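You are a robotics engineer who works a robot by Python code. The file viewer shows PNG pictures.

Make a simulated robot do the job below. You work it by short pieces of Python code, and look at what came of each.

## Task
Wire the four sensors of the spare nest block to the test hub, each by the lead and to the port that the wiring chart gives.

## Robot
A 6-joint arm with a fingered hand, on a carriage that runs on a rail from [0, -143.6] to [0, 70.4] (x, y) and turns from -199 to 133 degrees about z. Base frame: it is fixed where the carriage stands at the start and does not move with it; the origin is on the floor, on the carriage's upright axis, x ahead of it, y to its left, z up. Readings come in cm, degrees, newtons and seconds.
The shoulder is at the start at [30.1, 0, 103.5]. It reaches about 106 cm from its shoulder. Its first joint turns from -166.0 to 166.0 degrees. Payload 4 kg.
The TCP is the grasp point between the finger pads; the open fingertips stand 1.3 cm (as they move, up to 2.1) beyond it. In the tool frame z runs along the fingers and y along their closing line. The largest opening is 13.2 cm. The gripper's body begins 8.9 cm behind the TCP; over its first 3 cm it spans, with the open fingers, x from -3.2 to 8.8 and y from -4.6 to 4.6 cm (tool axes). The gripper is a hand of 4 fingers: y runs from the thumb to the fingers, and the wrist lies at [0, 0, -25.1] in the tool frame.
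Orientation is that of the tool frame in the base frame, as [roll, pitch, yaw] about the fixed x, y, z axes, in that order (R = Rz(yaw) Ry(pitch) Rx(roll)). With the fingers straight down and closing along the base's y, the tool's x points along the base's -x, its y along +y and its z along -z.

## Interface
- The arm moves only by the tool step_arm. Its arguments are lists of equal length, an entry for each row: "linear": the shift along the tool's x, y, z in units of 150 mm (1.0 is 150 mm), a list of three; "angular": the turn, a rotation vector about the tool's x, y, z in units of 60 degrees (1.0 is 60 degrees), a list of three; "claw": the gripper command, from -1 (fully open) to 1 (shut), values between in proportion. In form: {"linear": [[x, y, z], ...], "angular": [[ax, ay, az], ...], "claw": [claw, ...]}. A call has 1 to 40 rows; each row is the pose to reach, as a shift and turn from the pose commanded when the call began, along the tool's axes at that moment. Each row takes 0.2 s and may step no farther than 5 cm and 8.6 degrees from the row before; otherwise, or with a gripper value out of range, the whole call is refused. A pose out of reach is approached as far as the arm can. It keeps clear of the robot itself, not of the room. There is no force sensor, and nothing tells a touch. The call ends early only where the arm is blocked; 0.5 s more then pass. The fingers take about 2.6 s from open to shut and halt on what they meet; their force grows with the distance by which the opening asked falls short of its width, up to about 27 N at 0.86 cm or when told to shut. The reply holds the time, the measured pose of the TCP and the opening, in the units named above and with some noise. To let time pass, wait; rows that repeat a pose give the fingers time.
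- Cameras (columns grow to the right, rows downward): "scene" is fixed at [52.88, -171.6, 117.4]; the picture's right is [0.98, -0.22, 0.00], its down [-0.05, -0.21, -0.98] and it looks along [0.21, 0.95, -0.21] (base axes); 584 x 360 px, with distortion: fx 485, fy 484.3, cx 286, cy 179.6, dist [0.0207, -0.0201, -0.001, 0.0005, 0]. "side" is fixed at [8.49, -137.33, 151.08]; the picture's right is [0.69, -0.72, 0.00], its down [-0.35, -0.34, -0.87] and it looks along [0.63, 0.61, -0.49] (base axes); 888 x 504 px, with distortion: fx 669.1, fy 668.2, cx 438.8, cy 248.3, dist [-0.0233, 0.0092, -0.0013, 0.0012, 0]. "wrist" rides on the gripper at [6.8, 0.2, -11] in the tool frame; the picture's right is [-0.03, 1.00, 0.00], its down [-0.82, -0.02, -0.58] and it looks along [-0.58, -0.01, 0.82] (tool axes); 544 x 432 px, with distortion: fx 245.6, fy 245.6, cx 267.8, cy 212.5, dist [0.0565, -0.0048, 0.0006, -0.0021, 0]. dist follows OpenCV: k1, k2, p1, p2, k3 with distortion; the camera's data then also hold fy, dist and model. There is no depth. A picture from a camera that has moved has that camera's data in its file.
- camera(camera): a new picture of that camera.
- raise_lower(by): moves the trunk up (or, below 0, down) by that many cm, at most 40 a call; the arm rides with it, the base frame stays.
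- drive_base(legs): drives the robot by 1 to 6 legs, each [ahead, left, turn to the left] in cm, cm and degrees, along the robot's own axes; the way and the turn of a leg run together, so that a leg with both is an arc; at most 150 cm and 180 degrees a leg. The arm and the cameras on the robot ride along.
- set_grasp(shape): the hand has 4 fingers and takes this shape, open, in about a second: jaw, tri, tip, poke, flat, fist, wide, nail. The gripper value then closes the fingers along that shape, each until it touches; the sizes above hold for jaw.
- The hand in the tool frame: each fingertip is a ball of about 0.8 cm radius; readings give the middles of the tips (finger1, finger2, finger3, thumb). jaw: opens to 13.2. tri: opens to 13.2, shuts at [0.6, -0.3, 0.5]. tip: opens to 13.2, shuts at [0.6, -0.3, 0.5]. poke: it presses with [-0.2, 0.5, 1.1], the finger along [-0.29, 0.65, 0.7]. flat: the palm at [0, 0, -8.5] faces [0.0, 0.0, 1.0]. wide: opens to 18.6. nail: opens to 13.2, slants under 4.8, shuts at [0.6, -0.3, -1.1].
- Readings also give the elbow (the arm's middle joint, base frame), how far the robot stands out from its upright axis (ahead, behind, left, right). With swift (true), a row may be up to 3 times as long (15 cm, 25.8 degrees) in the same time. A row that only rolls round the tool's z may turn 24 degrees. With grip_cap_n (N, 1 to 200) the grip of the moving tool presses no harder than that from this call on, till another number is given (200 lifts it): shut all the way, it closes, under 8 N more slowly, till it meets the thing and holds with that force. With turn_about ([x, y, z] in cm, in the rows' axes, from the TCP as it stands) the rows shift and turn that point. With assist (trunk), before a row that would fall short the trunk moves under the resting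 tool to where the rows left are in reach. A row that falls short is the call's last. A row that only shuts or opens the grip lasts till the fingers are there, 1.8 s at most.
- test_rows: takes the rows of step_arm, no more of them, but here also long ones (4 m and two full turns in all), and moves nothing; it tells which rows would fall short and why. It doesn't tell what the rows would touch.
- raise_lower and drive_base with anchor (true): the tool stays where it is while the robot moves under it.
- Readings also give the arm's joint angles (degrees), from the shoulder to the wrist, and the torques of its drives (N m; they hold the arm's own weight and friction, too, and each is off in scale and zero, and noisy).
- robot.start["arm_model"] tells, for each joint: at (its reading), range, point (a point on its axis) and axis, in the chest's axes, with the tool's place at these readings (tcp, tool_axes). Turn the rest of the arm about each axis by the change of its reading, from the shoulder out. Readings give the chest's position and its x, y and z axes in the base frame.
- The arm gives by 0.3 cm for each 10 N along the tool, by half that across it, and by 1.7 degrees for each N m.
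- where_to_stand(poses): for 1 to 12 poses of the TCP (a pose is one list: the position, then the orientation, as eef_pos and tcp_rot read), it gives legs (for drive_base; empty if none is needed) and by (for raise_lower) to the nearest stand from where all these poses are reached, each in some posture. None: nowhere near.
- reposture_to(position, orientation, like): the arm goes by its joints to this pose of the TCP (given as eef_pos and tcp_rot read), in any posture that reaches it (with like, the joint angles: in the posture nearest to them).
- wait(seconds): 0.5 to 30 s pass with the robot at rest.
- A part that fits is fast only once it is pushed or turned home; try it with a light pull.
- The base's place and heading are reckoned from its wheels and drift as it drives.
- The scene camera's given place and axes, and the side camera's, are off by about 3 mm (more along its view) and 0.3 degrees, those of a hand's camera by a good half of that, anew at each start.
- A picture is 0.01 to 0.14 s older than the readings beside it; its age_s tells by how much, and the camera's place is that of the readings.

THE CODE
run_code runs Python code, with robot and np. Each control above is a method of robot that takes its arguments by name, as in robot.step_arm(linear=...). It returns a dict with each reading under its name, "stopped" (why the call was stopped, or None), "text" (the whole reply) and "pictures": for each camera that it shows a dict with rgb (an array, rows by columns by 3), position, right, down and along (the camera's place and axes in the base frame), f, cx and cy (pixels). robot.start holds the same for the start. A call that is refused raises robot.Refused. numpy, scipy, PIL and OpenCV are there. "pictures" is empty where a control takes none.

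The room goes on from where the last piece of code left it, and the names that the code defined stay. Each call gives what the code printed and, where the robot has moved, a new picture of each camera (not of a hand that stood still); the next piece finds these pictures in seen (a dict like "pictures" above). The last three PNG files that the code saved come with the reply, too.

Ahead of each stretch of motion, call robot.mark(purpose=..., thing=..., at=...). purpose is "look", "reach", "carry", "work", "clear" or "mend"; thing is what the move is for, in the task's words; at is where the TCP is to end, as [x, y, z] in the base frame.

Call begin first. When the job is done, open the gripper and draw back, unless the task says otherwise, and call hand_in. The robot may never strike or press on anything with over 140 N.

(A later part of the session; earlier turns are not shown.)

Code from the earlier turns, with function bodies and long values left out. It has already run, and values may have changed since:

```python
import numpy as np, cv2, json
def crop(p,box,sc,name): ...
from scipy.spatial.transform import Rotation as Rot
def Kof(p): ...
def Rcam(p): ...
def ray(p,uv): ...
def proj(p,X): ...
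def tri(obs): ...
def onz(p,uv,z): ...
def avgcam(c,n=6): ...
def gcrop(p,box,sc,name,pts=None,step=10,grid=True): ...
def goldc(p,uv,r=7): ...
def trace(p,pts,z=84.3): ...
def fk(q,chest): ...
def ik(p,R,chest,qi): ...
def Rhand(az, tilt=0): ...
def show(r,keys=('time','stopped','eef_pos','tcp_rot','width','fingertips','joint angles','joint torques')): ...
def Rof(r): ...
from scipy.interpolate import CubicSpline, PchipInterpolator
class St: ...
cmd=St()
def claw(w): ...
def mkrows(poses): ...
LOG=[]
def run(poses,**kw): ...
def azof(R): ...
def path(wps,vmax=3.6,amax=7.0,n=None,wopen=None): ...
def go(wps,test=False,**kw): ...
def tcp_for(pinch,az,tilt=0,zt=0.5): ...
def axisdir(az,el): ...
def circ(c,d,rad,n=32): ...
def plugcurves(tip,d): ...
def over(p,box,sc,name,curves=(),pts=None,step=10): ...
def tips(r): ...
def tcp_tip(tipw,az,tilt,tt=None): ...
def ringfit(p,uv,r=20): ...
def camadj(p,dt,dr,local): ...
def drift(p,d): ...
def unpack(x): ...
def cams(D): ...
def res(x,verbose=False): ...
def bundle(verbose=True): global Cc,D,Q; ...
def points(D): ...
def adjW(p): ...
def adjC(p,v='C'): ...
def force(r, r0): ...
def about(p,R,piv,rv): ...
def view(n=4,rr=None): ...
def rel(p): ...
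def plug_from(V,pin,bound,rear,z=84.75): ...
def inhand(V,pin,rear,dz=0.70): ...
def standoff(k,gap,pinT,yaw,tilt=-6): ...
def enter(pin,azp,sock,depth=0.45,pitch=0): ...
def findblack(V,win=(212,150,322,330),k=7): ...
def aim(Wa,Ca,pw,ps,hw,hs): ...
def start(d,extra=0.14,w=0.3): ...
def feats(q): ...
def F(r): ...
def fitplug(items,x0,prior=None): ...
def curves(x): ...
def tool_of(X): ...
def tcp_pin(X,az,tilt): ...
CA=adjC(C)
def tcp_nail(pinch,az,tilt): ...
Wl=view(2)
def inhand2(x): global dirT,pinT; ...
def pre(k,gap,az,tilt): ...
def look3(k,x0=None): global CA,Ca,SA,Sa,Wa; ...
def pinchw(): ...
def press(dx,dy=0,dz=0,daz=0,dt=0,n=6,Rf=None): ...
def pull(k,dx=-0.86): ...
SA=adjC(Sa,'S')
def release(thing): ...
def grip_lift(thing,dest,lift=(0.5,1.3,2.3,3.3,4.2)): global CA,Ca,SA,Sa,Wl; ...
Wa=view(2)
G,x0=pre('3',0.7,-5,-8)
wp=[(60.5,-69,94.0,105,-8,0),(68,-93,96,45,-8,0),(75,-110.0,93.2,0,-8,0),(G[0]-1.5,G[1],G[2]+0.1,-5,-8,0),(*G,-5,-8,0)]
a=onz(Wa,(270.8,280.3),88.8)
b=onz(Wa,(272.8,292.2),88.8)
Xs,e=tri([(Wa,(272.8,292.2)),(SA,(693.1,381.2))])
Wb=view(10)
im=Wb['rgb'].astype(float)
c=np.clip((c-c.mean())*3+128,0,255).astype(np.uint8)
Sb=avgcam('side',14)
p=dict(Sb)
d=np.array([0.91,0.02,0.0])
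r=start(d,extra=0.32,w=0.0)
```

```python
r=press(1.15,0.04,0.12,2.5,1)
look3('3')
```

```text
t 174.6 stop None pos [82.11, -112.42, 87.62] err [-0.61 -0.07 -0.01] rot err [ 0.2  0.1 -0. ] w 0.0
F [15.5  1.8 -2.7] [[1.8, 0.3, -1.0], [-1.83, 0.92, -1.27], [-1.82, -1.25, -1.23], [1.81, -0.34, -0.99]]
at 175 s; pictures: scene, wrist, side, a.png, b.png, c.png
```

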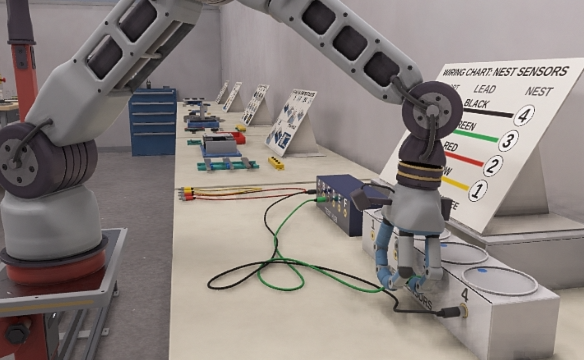

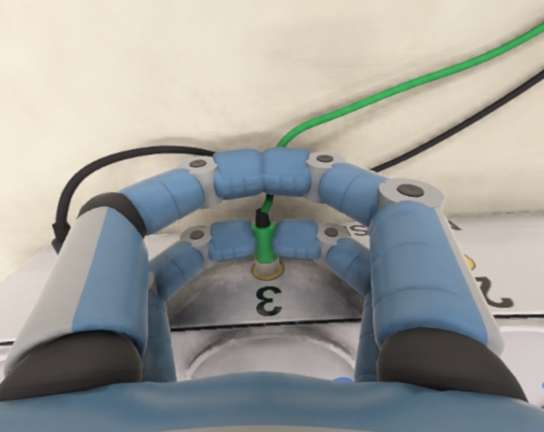

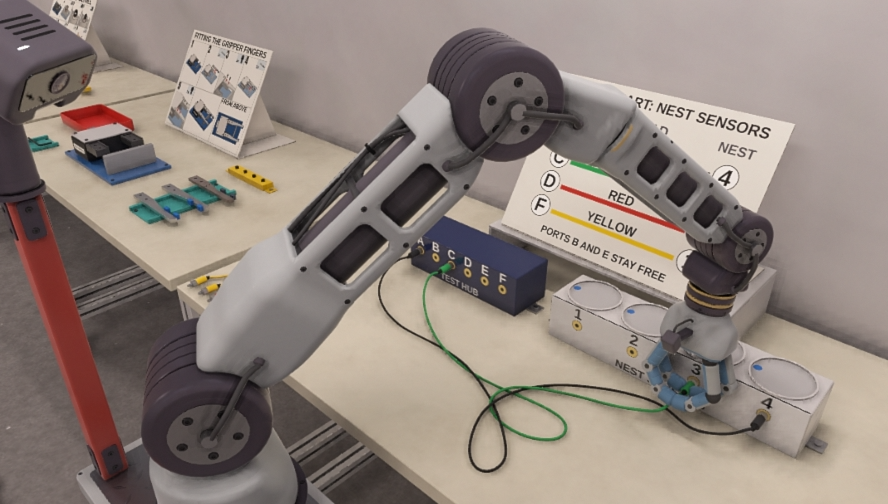

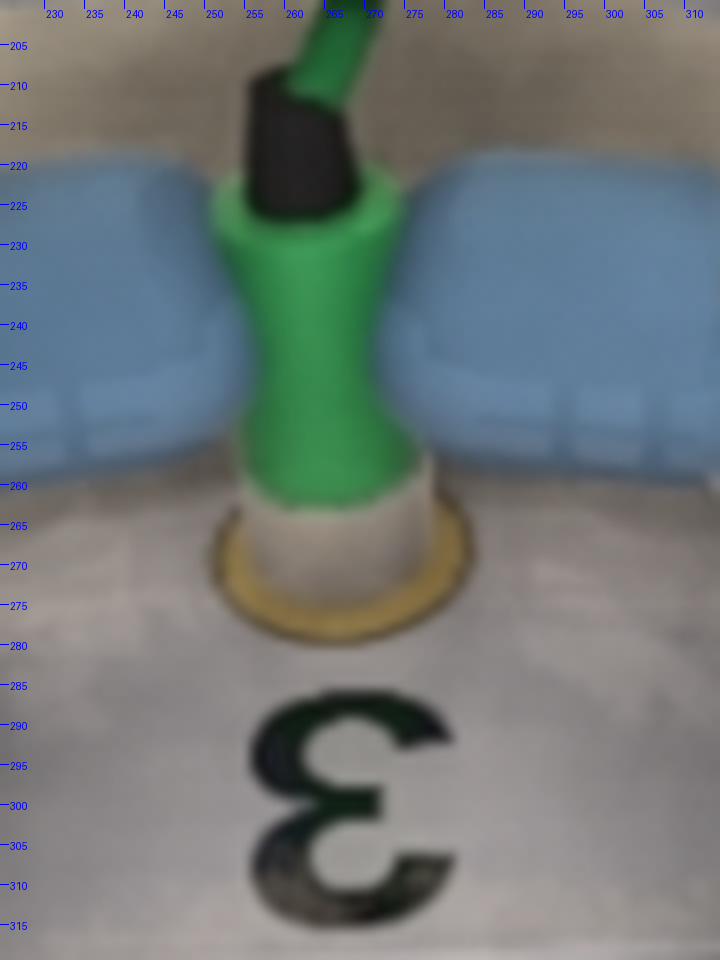

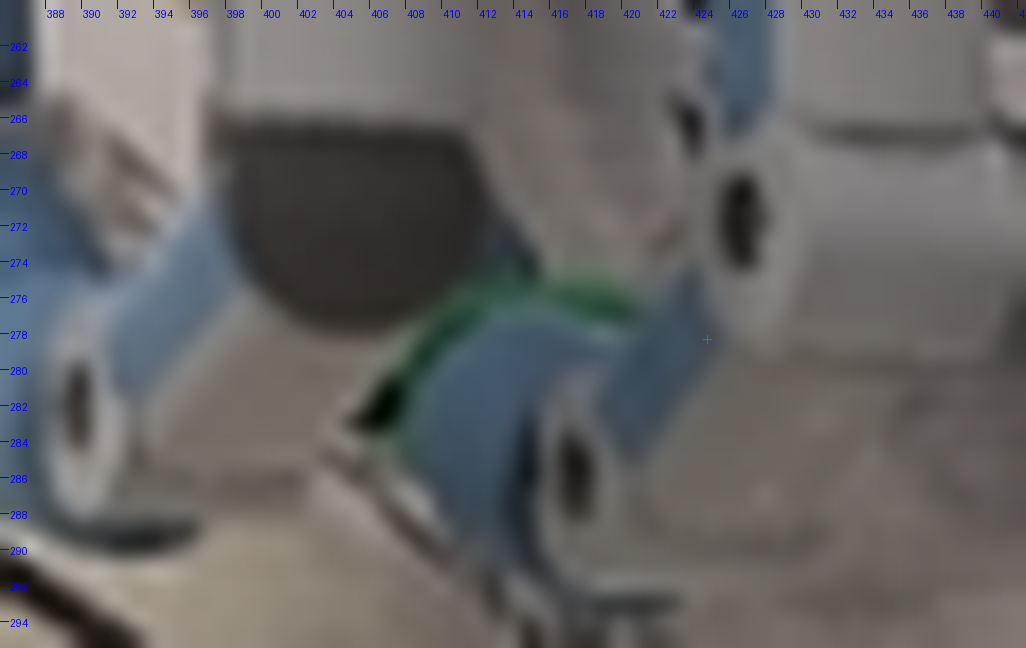

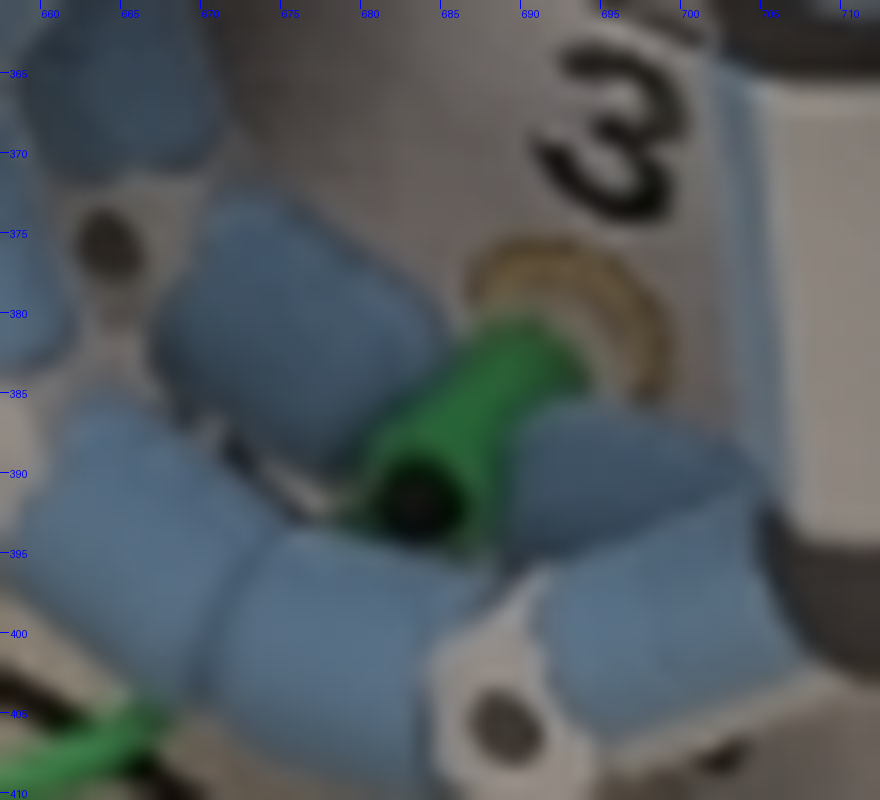

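```python
f=pull('green lead plug in nest socket 3',dx=-0.97)
look3('3')
```

```text
t 175.5 stop None pos [81.98, -112.38, 87.66] err [ 0.23 -0.03  0.03] rot err [ 0.1 -0.2  0.1] w 0.0
pull F [-3.7  0.9  0.6]
at 176 s; pictures: scene, wrist, side, a.png, b.png, c.png
```

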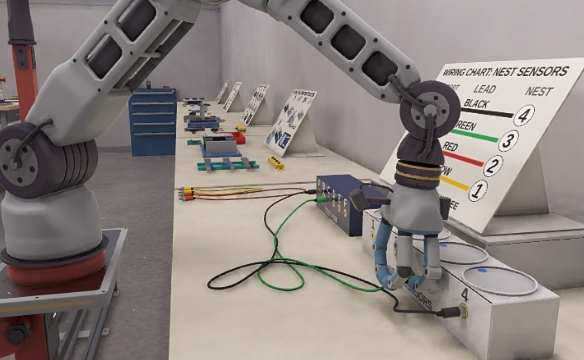

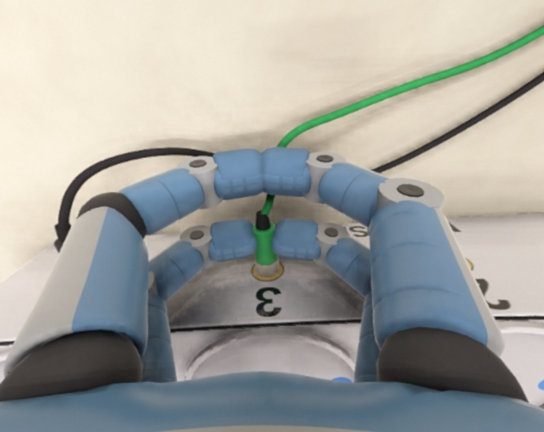

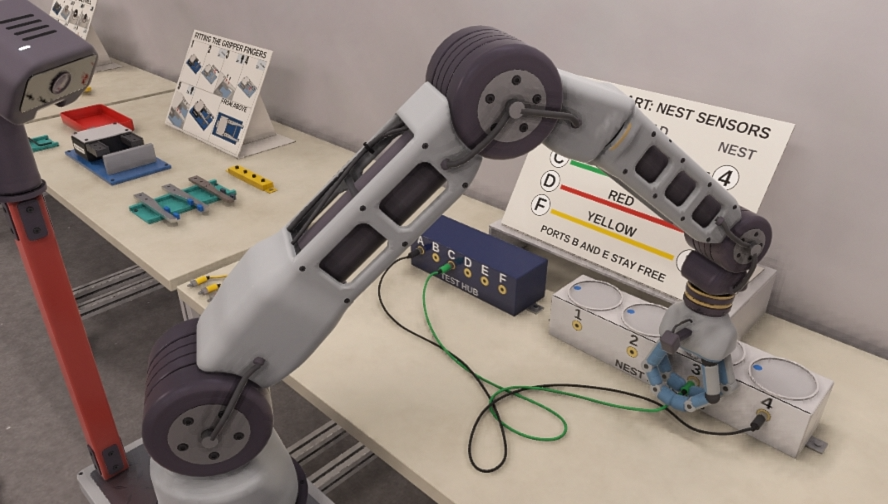

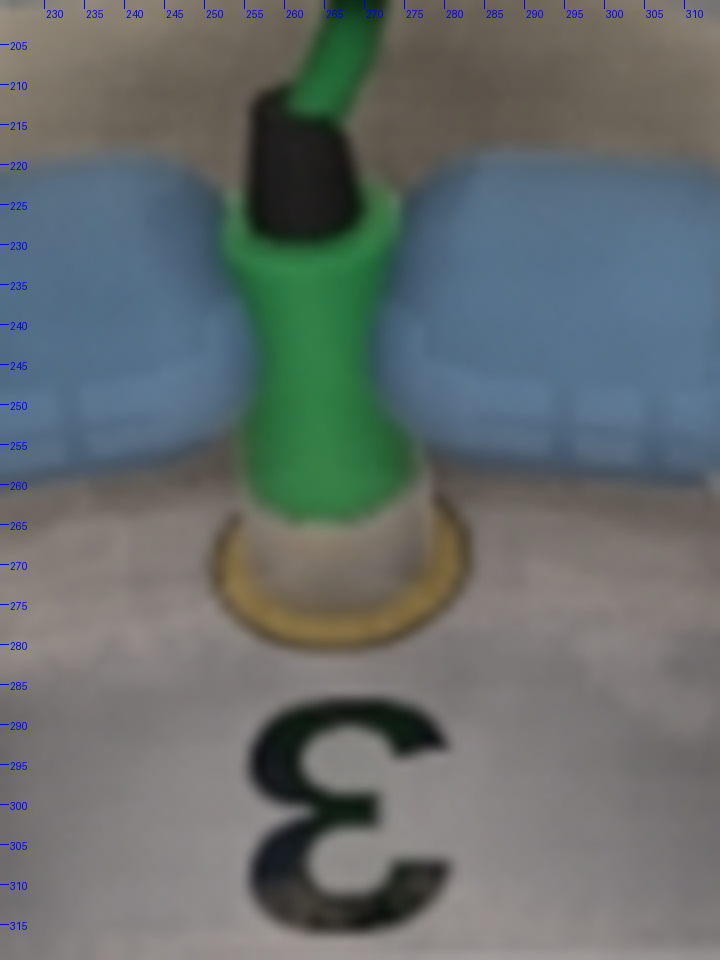

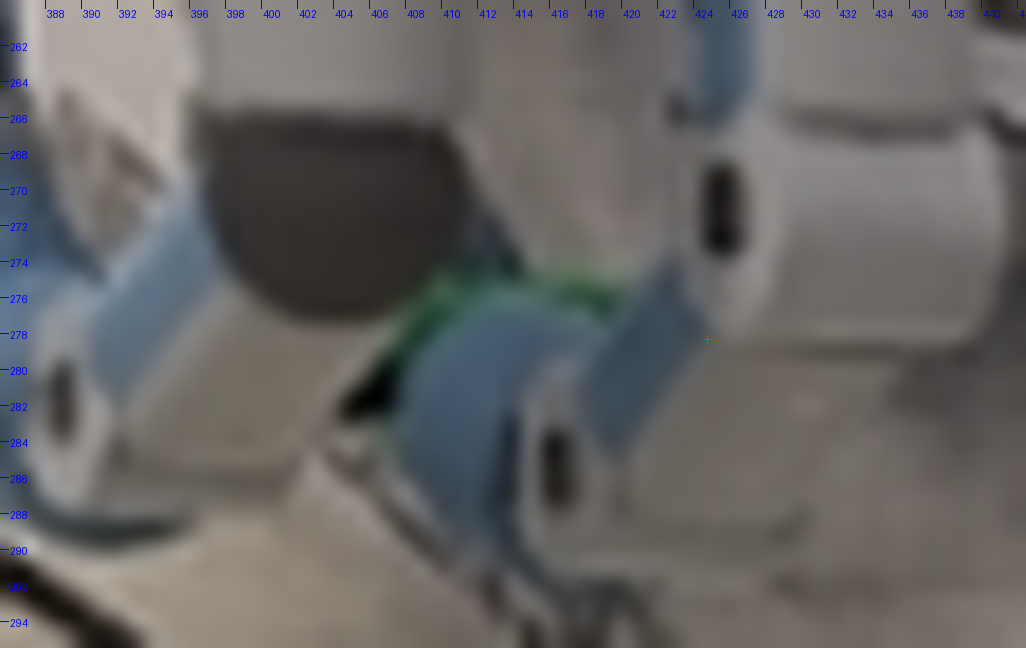

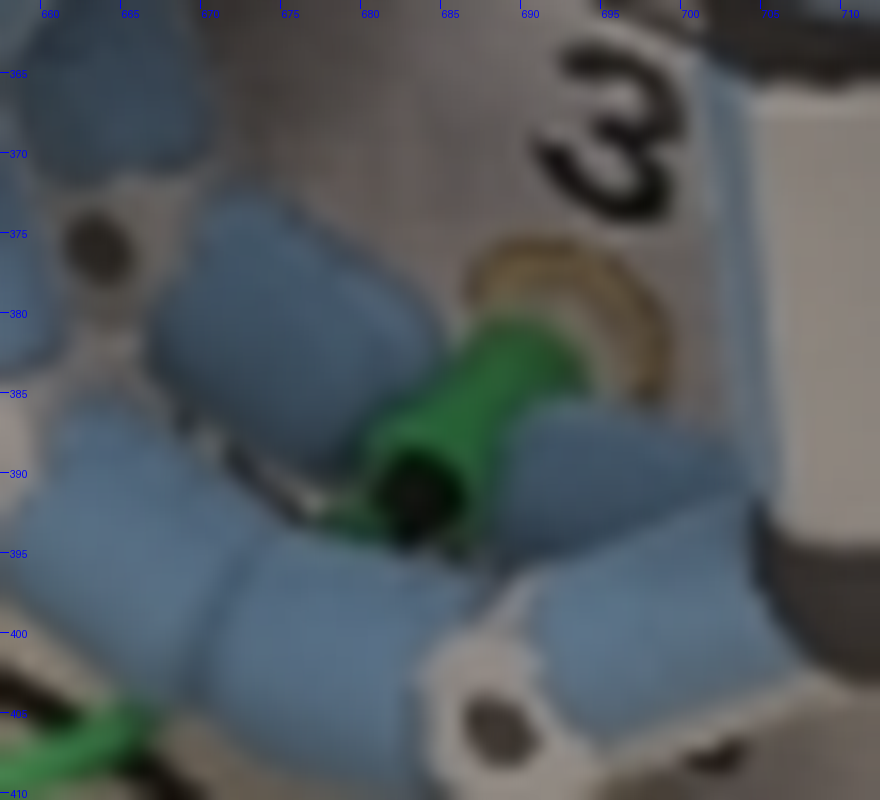

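```python
def Rh(az,tilt,roll): return Rot.from_euler('z',az,degrees=True).as_matrix()@Rot.from_euler('x',roll,degrees=True).as_matrix()@Rhand(0,tilt)
cmd.roll=0.0
def path2(wps,vmax=3.6,amax=7.4,n=None):
    # wps: (x,y,z,az,tilt,roll,w)
    W=np.array([[*cmd.p,cmd.az,cmd.tilt,cmd.roll,cmd.w]]+[list(w) for w in wps],float)
    d=np.diff(W,axis=0); seg=np.maximum.reduce([np.linalg.norm(d[:,:3],axis=1)/vmax,np.linalg.norm(d[:,3:6],axis=1)/amax,np.full(len(d),1e-2)])
    s=np.r_[0,np.cumsum(seg)]; f=PchipInterpolator(s,W,axis=0)
    N=n or max(2,int(np.ceil(s[-1]+2)))
    while True:
        t=np.arange(1,N+1)/N; a=min(.5,2.5/N)
        u=np.where(t<a,t*t/(2*a),np.where(t>1-a,1-a-(1-t)**2/(2*a),t-a/2))/(1-a)
        Qq=f(u*s[-1]); Dd=np.diff(np.vstack([W[0],Qq]),axis=0)
        if np.linalg.norm(Dd[:,:3],axis=1).max()<4.8 and np.linalg.norm(Dd[:,3:6],axis=1).max()<8.2: break
        N+=1
    return [(q[:3],Rh(*q[3:6]),q[6]) for q in Qq],W[-1]
def go2(wps,test=False,**kw):
    pk={k:kw.pop(k) for k in ['vmax','amax','n'] if k in kw}
    poses,last=path2(wps,**pk)
    if test:
        t=robot.test_rows(**mkrows(poses)); print(len(poses),t['text']); return t
    for i in range(0,len(poses),40): r=run(poses[i:i+40],**kw)
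    cmd.az,cmd.tilt,cmd.roll=last[3:6]; return r
def tcp_roll(pinch,az,tilt,roll): return np.array(pinch,float)-Rh(az,tilt,roll)@np.array([-1.8,0,-1.1])+np.array([0.08,0,0])
print(np.degrees(Rot.from_matrix(Rh(cmd.az,cmd.tilt,0)@cmd.R.T).as_rotvec()).round(2), cmd.az,cmd.tilt)
T=tcp_roll((54.3,-42.55,84.95),-175,-8,-8); print(T, Rh(-175,-8,-8)[:,1])
H=(T[0],T[1],87.0)
wp=[(cmd.p[0]-0.3,cmd.p[1],90.6,cmd.az,-7,0,2.0),(76,-106,94.5,-22,-8,0,2.0),(63,-72,96,-105,-8,-4,2.0),(H[0]+0.8,H[1]-2.5,91,-168,-8,-8,2.0),(*H,-175,-8,-8,2.0)]
t=go2(wp,test=True)
Sa=avgcam('side',6); gcrop(Sa,(170,255,300,310),10,'a.png')
Ca=avgcam('scene',10); gcrop(Ca,(165,170,335,215),9,'b.png')
```

```text
[-0.09  0.   -0.  ] -2.5 -7.0
[ 56.29803328 -42.26501185  84.11937969] [ 0.08630755 -0.9864998  -0.1391731 ]
32 every row is in reach
fingertips at the last pose, as now bent (base frame): [[57.9, -42.6, 88.3], [54.4, -43.6, 88.0], [54.2, -41.4, 88.2], [57.9, -42.0, 88.4]]
at 176 s; pictures: scene, wrist, side, a.png, b.png
```

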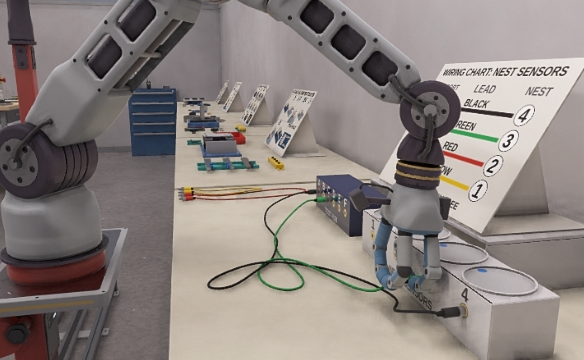

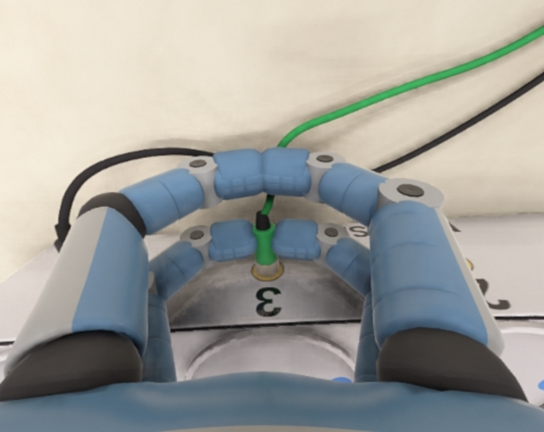

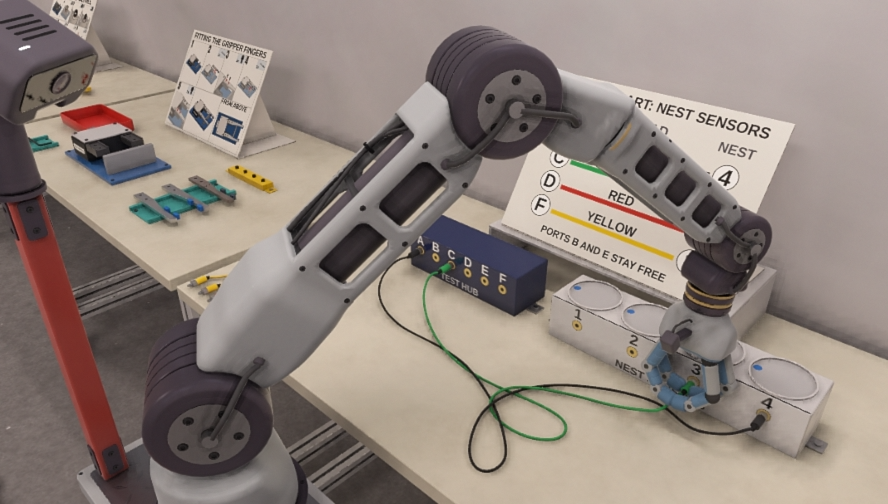

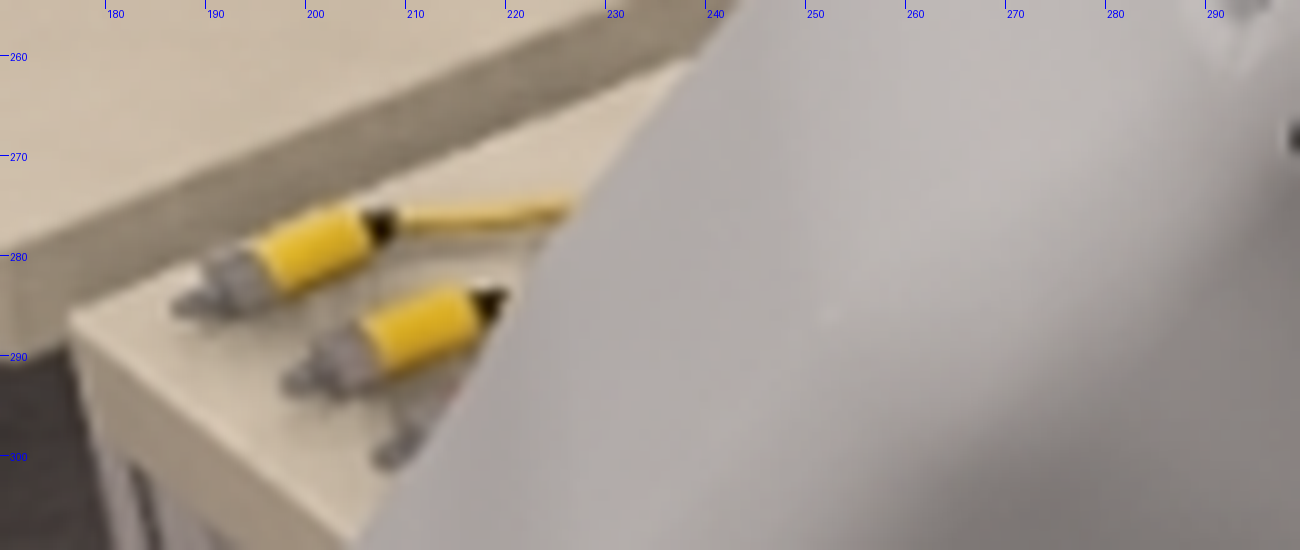

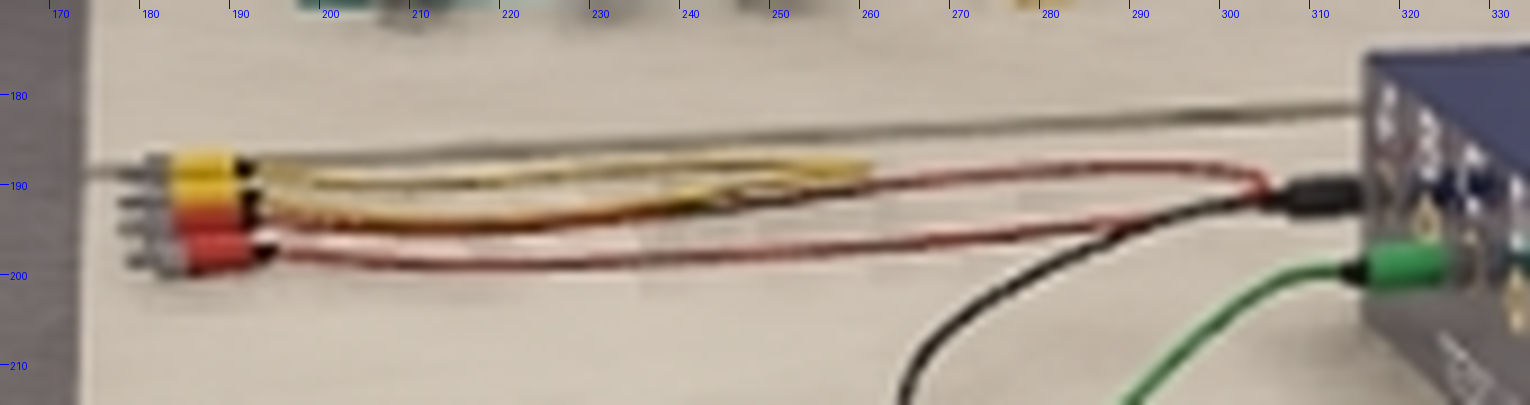

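```python
r=release('green lead plug in nest socket 3'); print(r['fingertips'])
robot.mark(purpose='reach',thing='red lead plug',at=[float(v) for v in T.round(1)])
wp[0]=(cmd.p[0]-0.3,cmd.p[1],90.6,cmd.az,-7,0,2.0)
r=go2(wp); print(F(r),r['fingertips'],r['joint angles'])
V=view(5); gcrop(V,(150,170,350,320),7,'a.png',step=5)
Sa=avgcam('side',6); SA=adjC(Sa,'S'); u,v=proj(SA,Q['3']).round().astype(int); gcrop(Sa,(u-60,v-30,u+90,v+70),7,'b.png')
Ca=avgcam('scene',10); gcrop(Ca,(155,150,245,215),14,'c.png')
```

```text
t 176.8 stop None pos [81.91, -112.33, 87.58] err [ 0.01  0.02 -0.05] rot err [ 0.1 -0.2  0.3] w 1.99
[[1.81, 1.83, -1.08], [-1.79, 1.84, -0.94], [-1.73, -1.92, -1.05], [1.78, -1.79, -1.1]]
t 183.5 stop None pos [56.18, -42.35, 87.22] err [-0.12 -0.08  0.22] rot err [ 0.3 -0.2  0.2] w 2.01
[-0.3  0.1 -1. ] [[1.81, 1.83, -1.08], [-1.81, 1.73, -1.08], [-1.82, -1.84, -1.09], [1.78, -1.79, -1.1]] [-57.9, 21.9, 0.0, 125.6, -4.3, 21.1, 147.2]
at 184 s; pictures: scene, wrist, side, a.png, b.png, c.png
```

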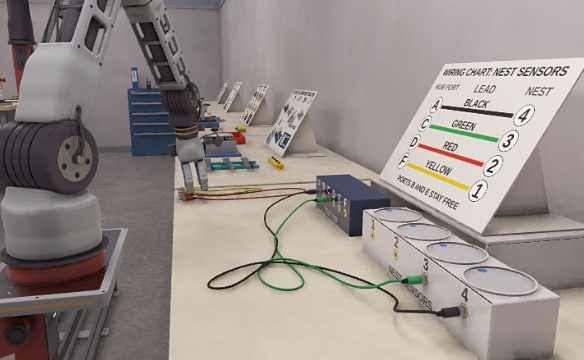

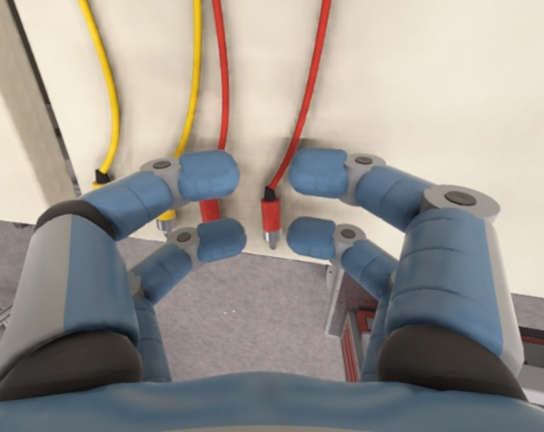

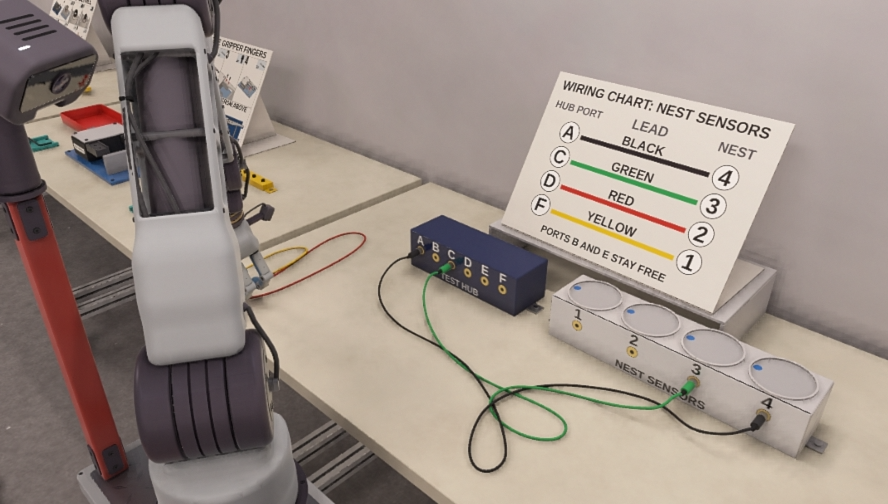

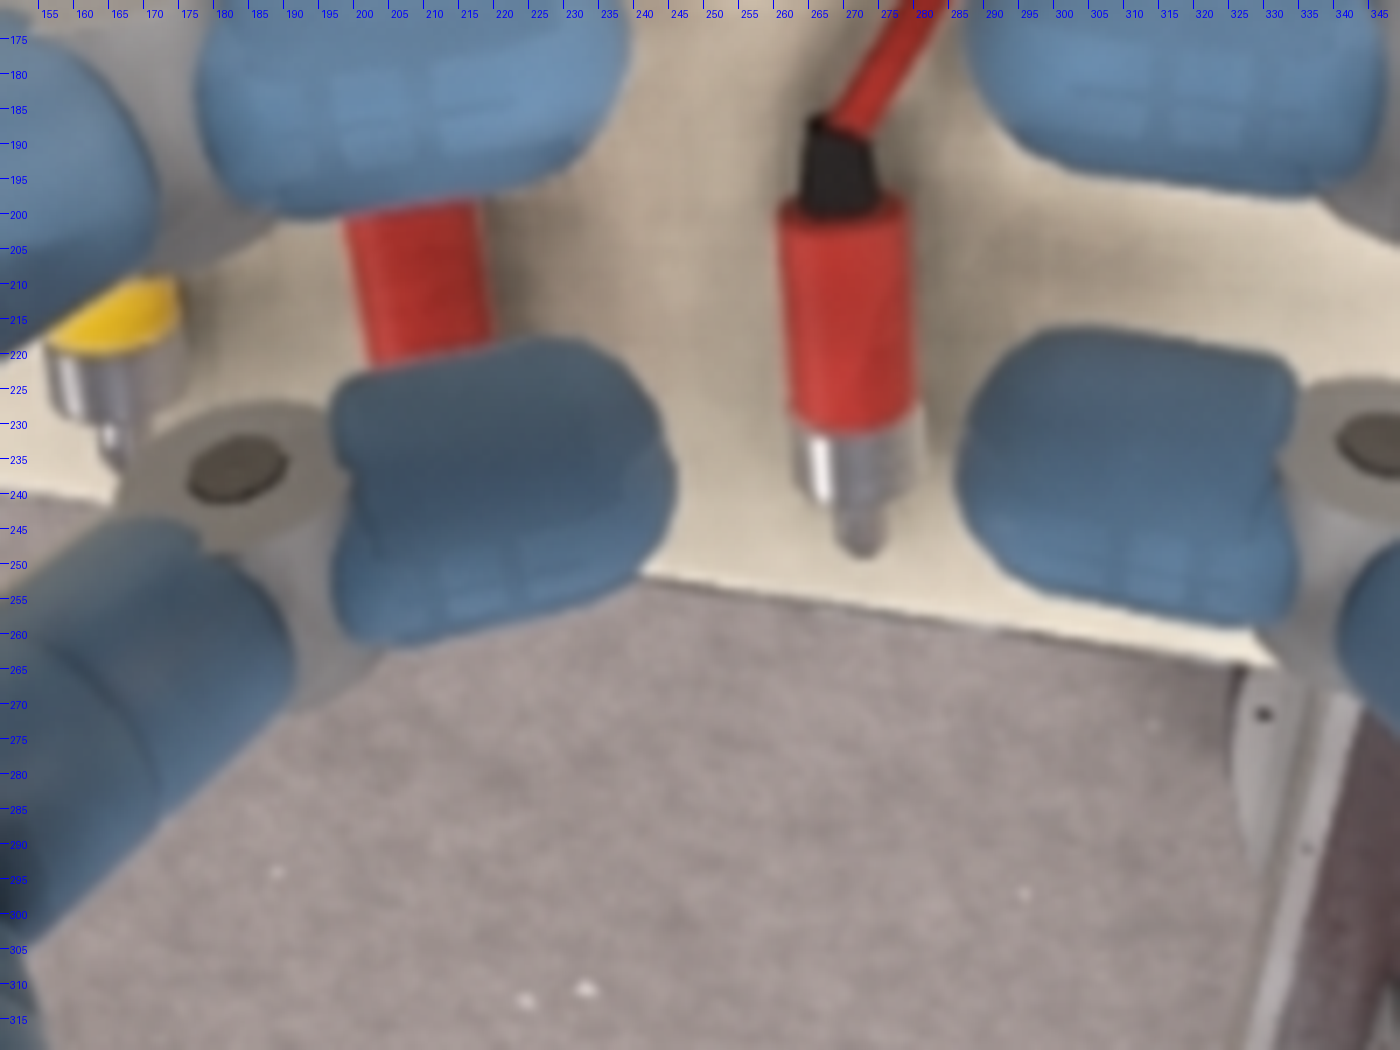

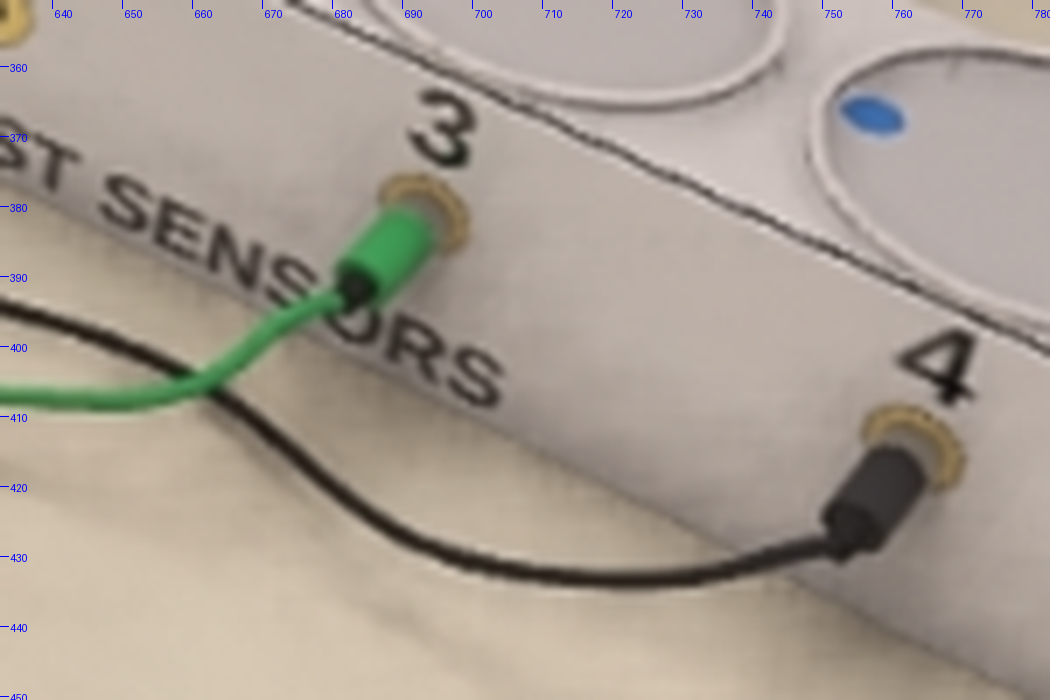

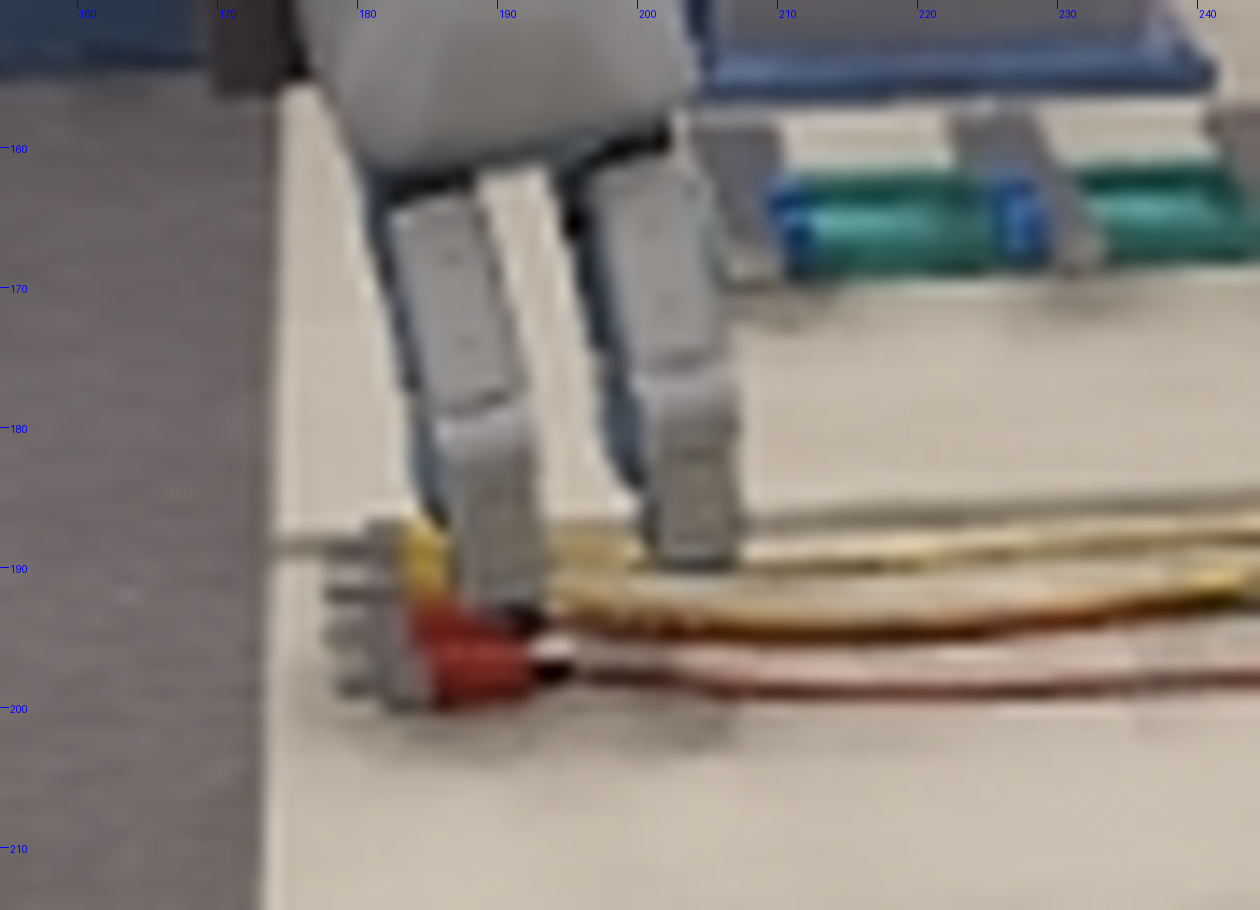

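```python
pinch,az=plug_from(V,(272.4,246),(271,231.3),(269.7,202.3),84.95)
print(onz(V,(272.4,246),84.95),onz(V,(270.3,210),84.95),onz(V,(269,192),84.95))
print('R1',onz(V,(209,208),84.95),onz(V,(211,219),84.95),'Y2',onz(V,(165.5,222),84.95),onz(V,(167,233),84.95))
for uv in [(275,180),(285,165),(294,145),(301,125),(310,95)]: print(onz(V,uv,84.6).round(2))
print(V['position'])
# finger joint places in the tool frame (rear faces at x=-0.95 and x=2.65)
def ontoolx(V,uv,x):
    o,d=ray(V,uv); Rr=Rof(LOG[-1][2]); o=tool_of(o); d=Rr.T@d; return o+d*(x-o[0])/d[0]
for uv in [(183.5,236.7),(347.5,233)]: print([ontoolx(V,uv,x).round(2) for x in (-1.05,-.95,-.85)])
gcrop(V,(130,130,400,290),5,'a.png')
```

```text
pin-bound 1.54 body 2.02 az -174.6 pinch [ 54.21 -42.45  84.95]
[ 51.55066274 -42.68847047  84.95      ] [ 54.27217264 -42.36110728  84.95      ] [ 55.48662656 -42.19987942  84.95      ]
R1 [ 53.86950245 -38.33790637  84.95      ] [ 53.05695422 -38.43372503  84.95      ] Y2 [ 52.35653448 -35.17767261  84.95      ] [ 51.45496957 -35.16542212  84.95      ]
[ 56.17 -42.47  84.6 ]
[ 57.15 -42.99  84.6 ]
[ 58.34 -43.39  84.6 ]
[ 59.42 -43.64  84.6 ]
[ 60.87 -43.91  84.6 ]
[ 61.37207696 -43.7917351   98.67380096]
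[array([-1.05, -3.94, -1.96]), array([-0.95, -3.88, -2.08]), array([-0.85, -3.83, -2.19])]
[array([-1.05,  3.88, -1.97]), array([-0.95,  3.83, -2.09]), array([-0.85,  3.78, -2.21])]
at 184 s; pictures: a.png
```

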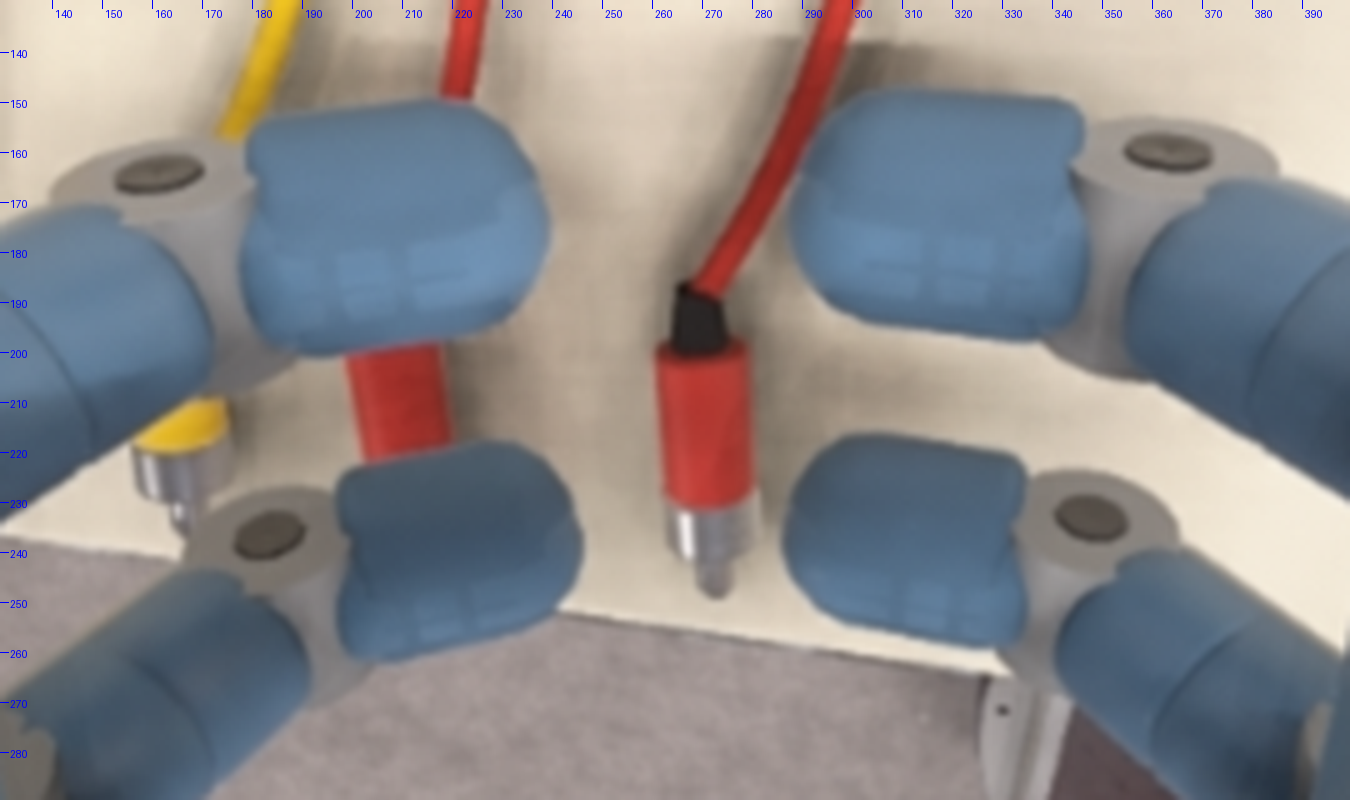

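```python
T=tcp_roll((54.21,-42.39,84.95),-179.5,-8,-7); print(T); T[2]=84.08
r=go2([(T[0],T[1],85.6,-179.5,-8,-7,2.0),(*T,-179.5,-8,-7,2.0)],vmax=1.0); print(F(r),r['fingertips'])
V2=view(4); gcrop(V2,(130,150,400,320),5,'a.png')
Ca=avgcam('scene',10); gcrop(Ca,(170,175,220,210),22,'c.png',step=5)
```

```text
[ 56.22460719 -42.27089108  84.11746887]
t 184.8 stop None pos [56.09, -42.34, 84.15] err [-0.13 -0.07  0.07] rot err [0.  0.2 0.5] w 2.01
[ 0.4 -0.1 -2.6] [[1.81, 1.83, -1.08], [-1.81, 1.73, -1.08], [-1.82, -1.84, -1.09], [1.78, -1.79, -1.1]]
at 186 s; pictures: scene, wrist, side, a.png, c.png
```

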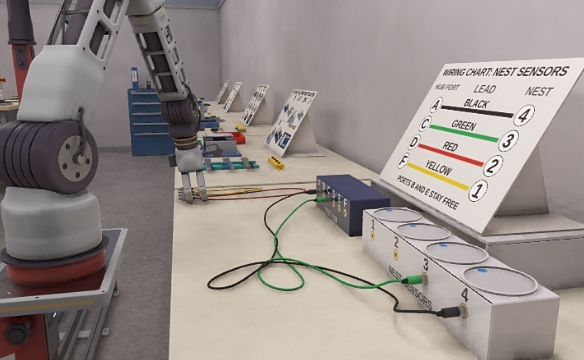

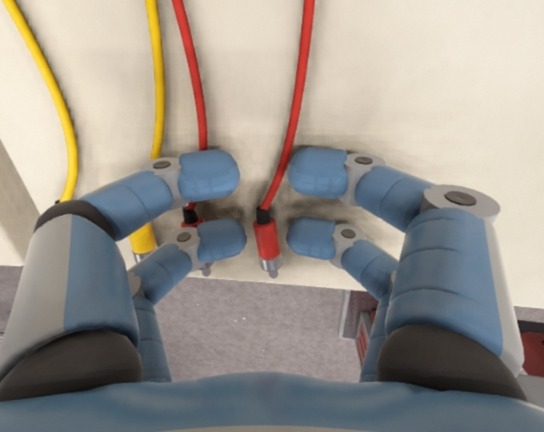

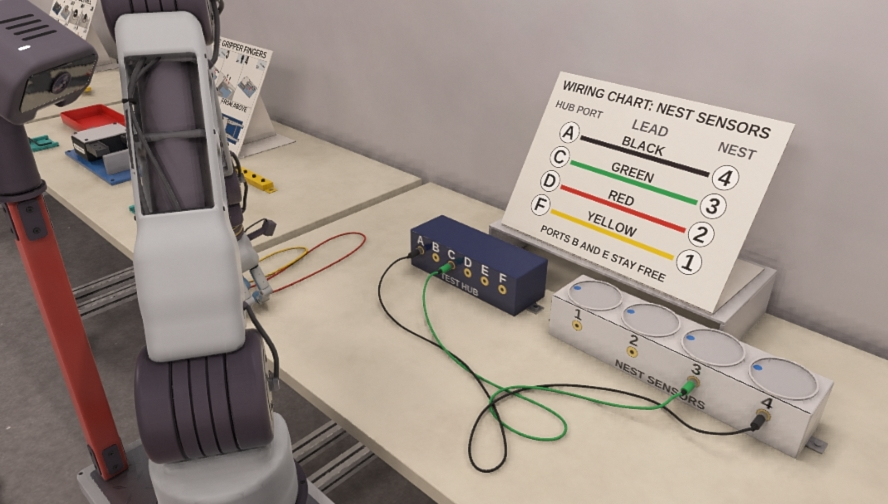

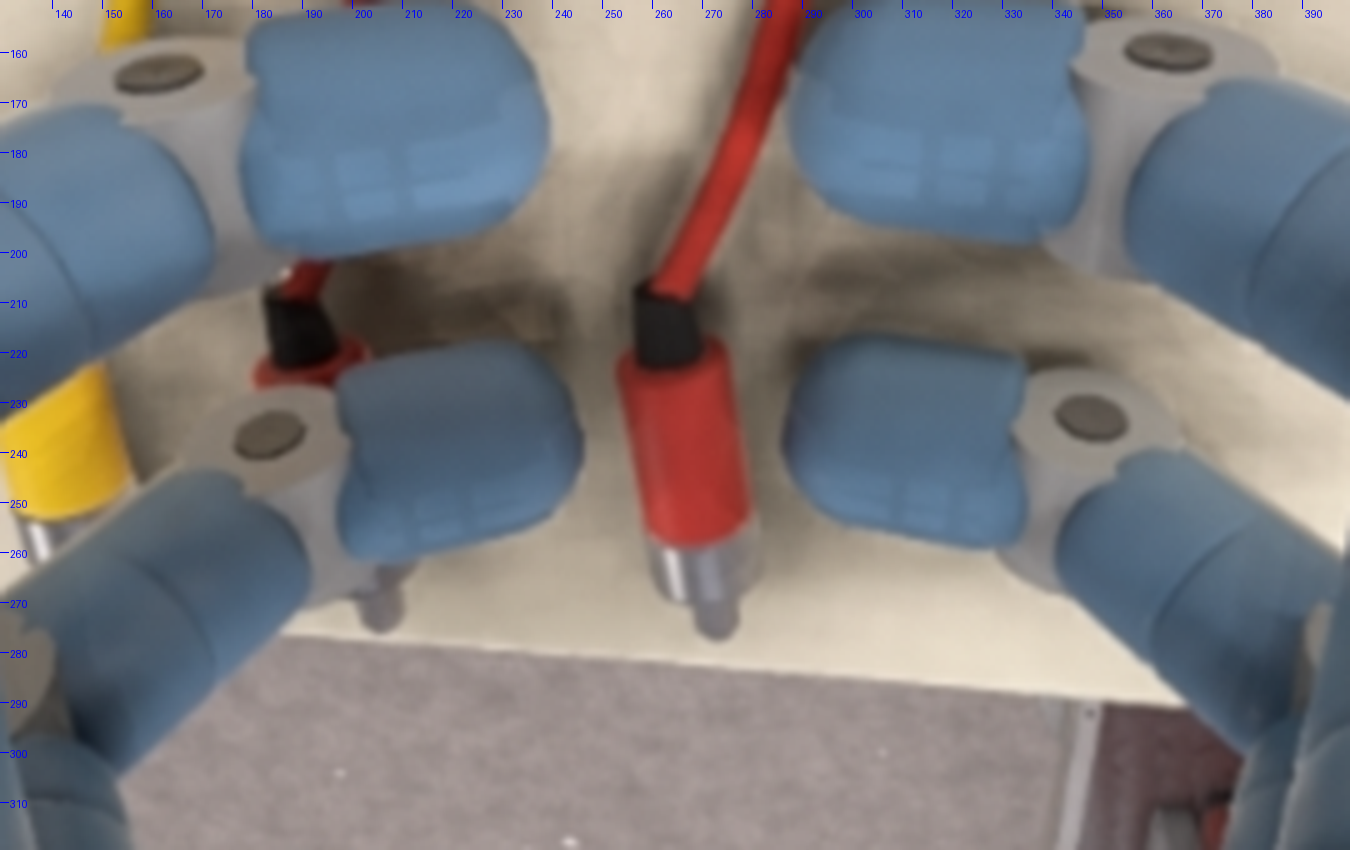

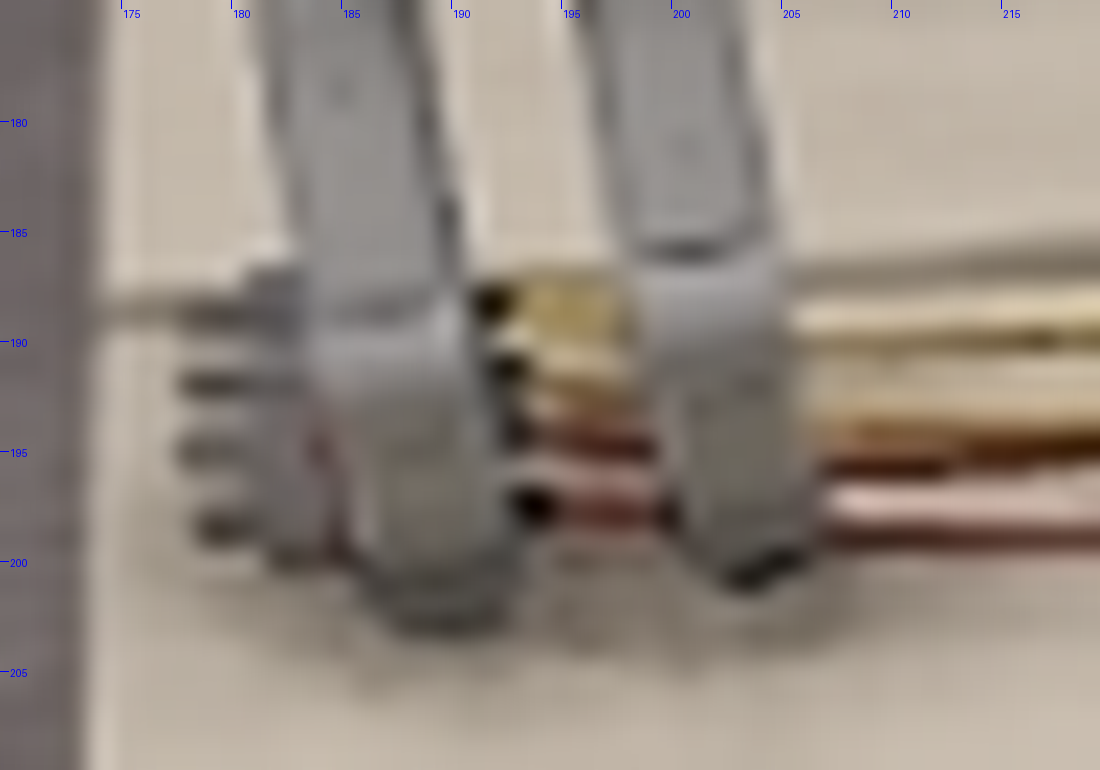

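```python
def grip_lift2(thing,dest,down=0.06,lift=(0.5,1.3,2.3,3.3,4.2),drift=(0,0)):
    global Wl,Sa,SA,Ca,CA
    p0=cmd.p-np.array([0,0,down])
    r=run([(p0,cmd.R,0.0)],grip_cap_n=7); print(F(r),r['fingertips'])
    p0=cmd.p+np.array([0,0,0.08])
    r=run([(p0,cmd.R,0.0)]*3,grip_cap_n=200); print(F(r),r['fingertips'])
    ft=r['fingertips']; gap=ft[1][1]-ft[2][1]
    if 1.9<gap<2.7:
        robot.mark(purpose='carry',thing=thing,at=dest)
        r=run([(p0+np.array([drift[0]*dz/lift[-1],drift[1]*dz/lift[-1],dz]),cmd.R,0.0) for dz in lift]); print(F(r),r['fingertips'])
    Wl=view(3); gcrop(Wl,(220,190,320,310),7,'a.png',step=5)
    Sa=avgcam('side',4); SA=adjC(Sa,'S'); u,v=proj(SA,pinchw()).round().astype(int); gcrop(Sa,(u-35,v-25,u+35,v+25),14,'b.png',step=5)
    Ca=avgcam('scene',8); CA=adjC(Ca); u,v=proj(CA,pinchw()).round().astype(int); gcrop(Ca,(u-28,v-16,u+28,v+16),20,'c.png',step=2)
    return r
r=grip_lift2('red lead plug to hub port D',[81.5,-69.7,87.6],down=0.08)
```

```text
t 187.6 stop None pos [56.08, -42.35, 84.1] err [-0.14 -0.08  0.1 ] rot err [0.1 0.2 0.4] w 0.0
[-0.1 -0.3 -2.8] [[1.83, 0.55, -0.83], [-1.8, 1.3, -1.13], [-1.83, -1.26, -1.1], [1.86, -0.58, -0.84]]
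t 188.5 stop None pos [56.13, -42.21, 84.26] err [-0.09  0.06  0.18] rot err [0.  0.2 0.5] w 0.0
[ 0.1 -0.2 -2.2] [[1.82, 0.41, -1.02], [-1.82, 1.08, -1.24], [-1.8, -1.11, -1.08], [1.78, -0.53, -0.96]]
t 190.2 stop None pos [56.2, -42.27, 88.28] err [-0.02  0.    0.  ] rot err [ 0.1  0.1 -0.1] w 0.0
[ 0.2 -0.1 -1.5] [[1.82, 0.41, -1.02], [-1.82, 1.08, -1.24], [-1.8, -1.11, -1.08], [1.78, -0.53, -0.96]]
at 190 s; pictures: scene, wrist, side, a.png, b.png, c.png
```

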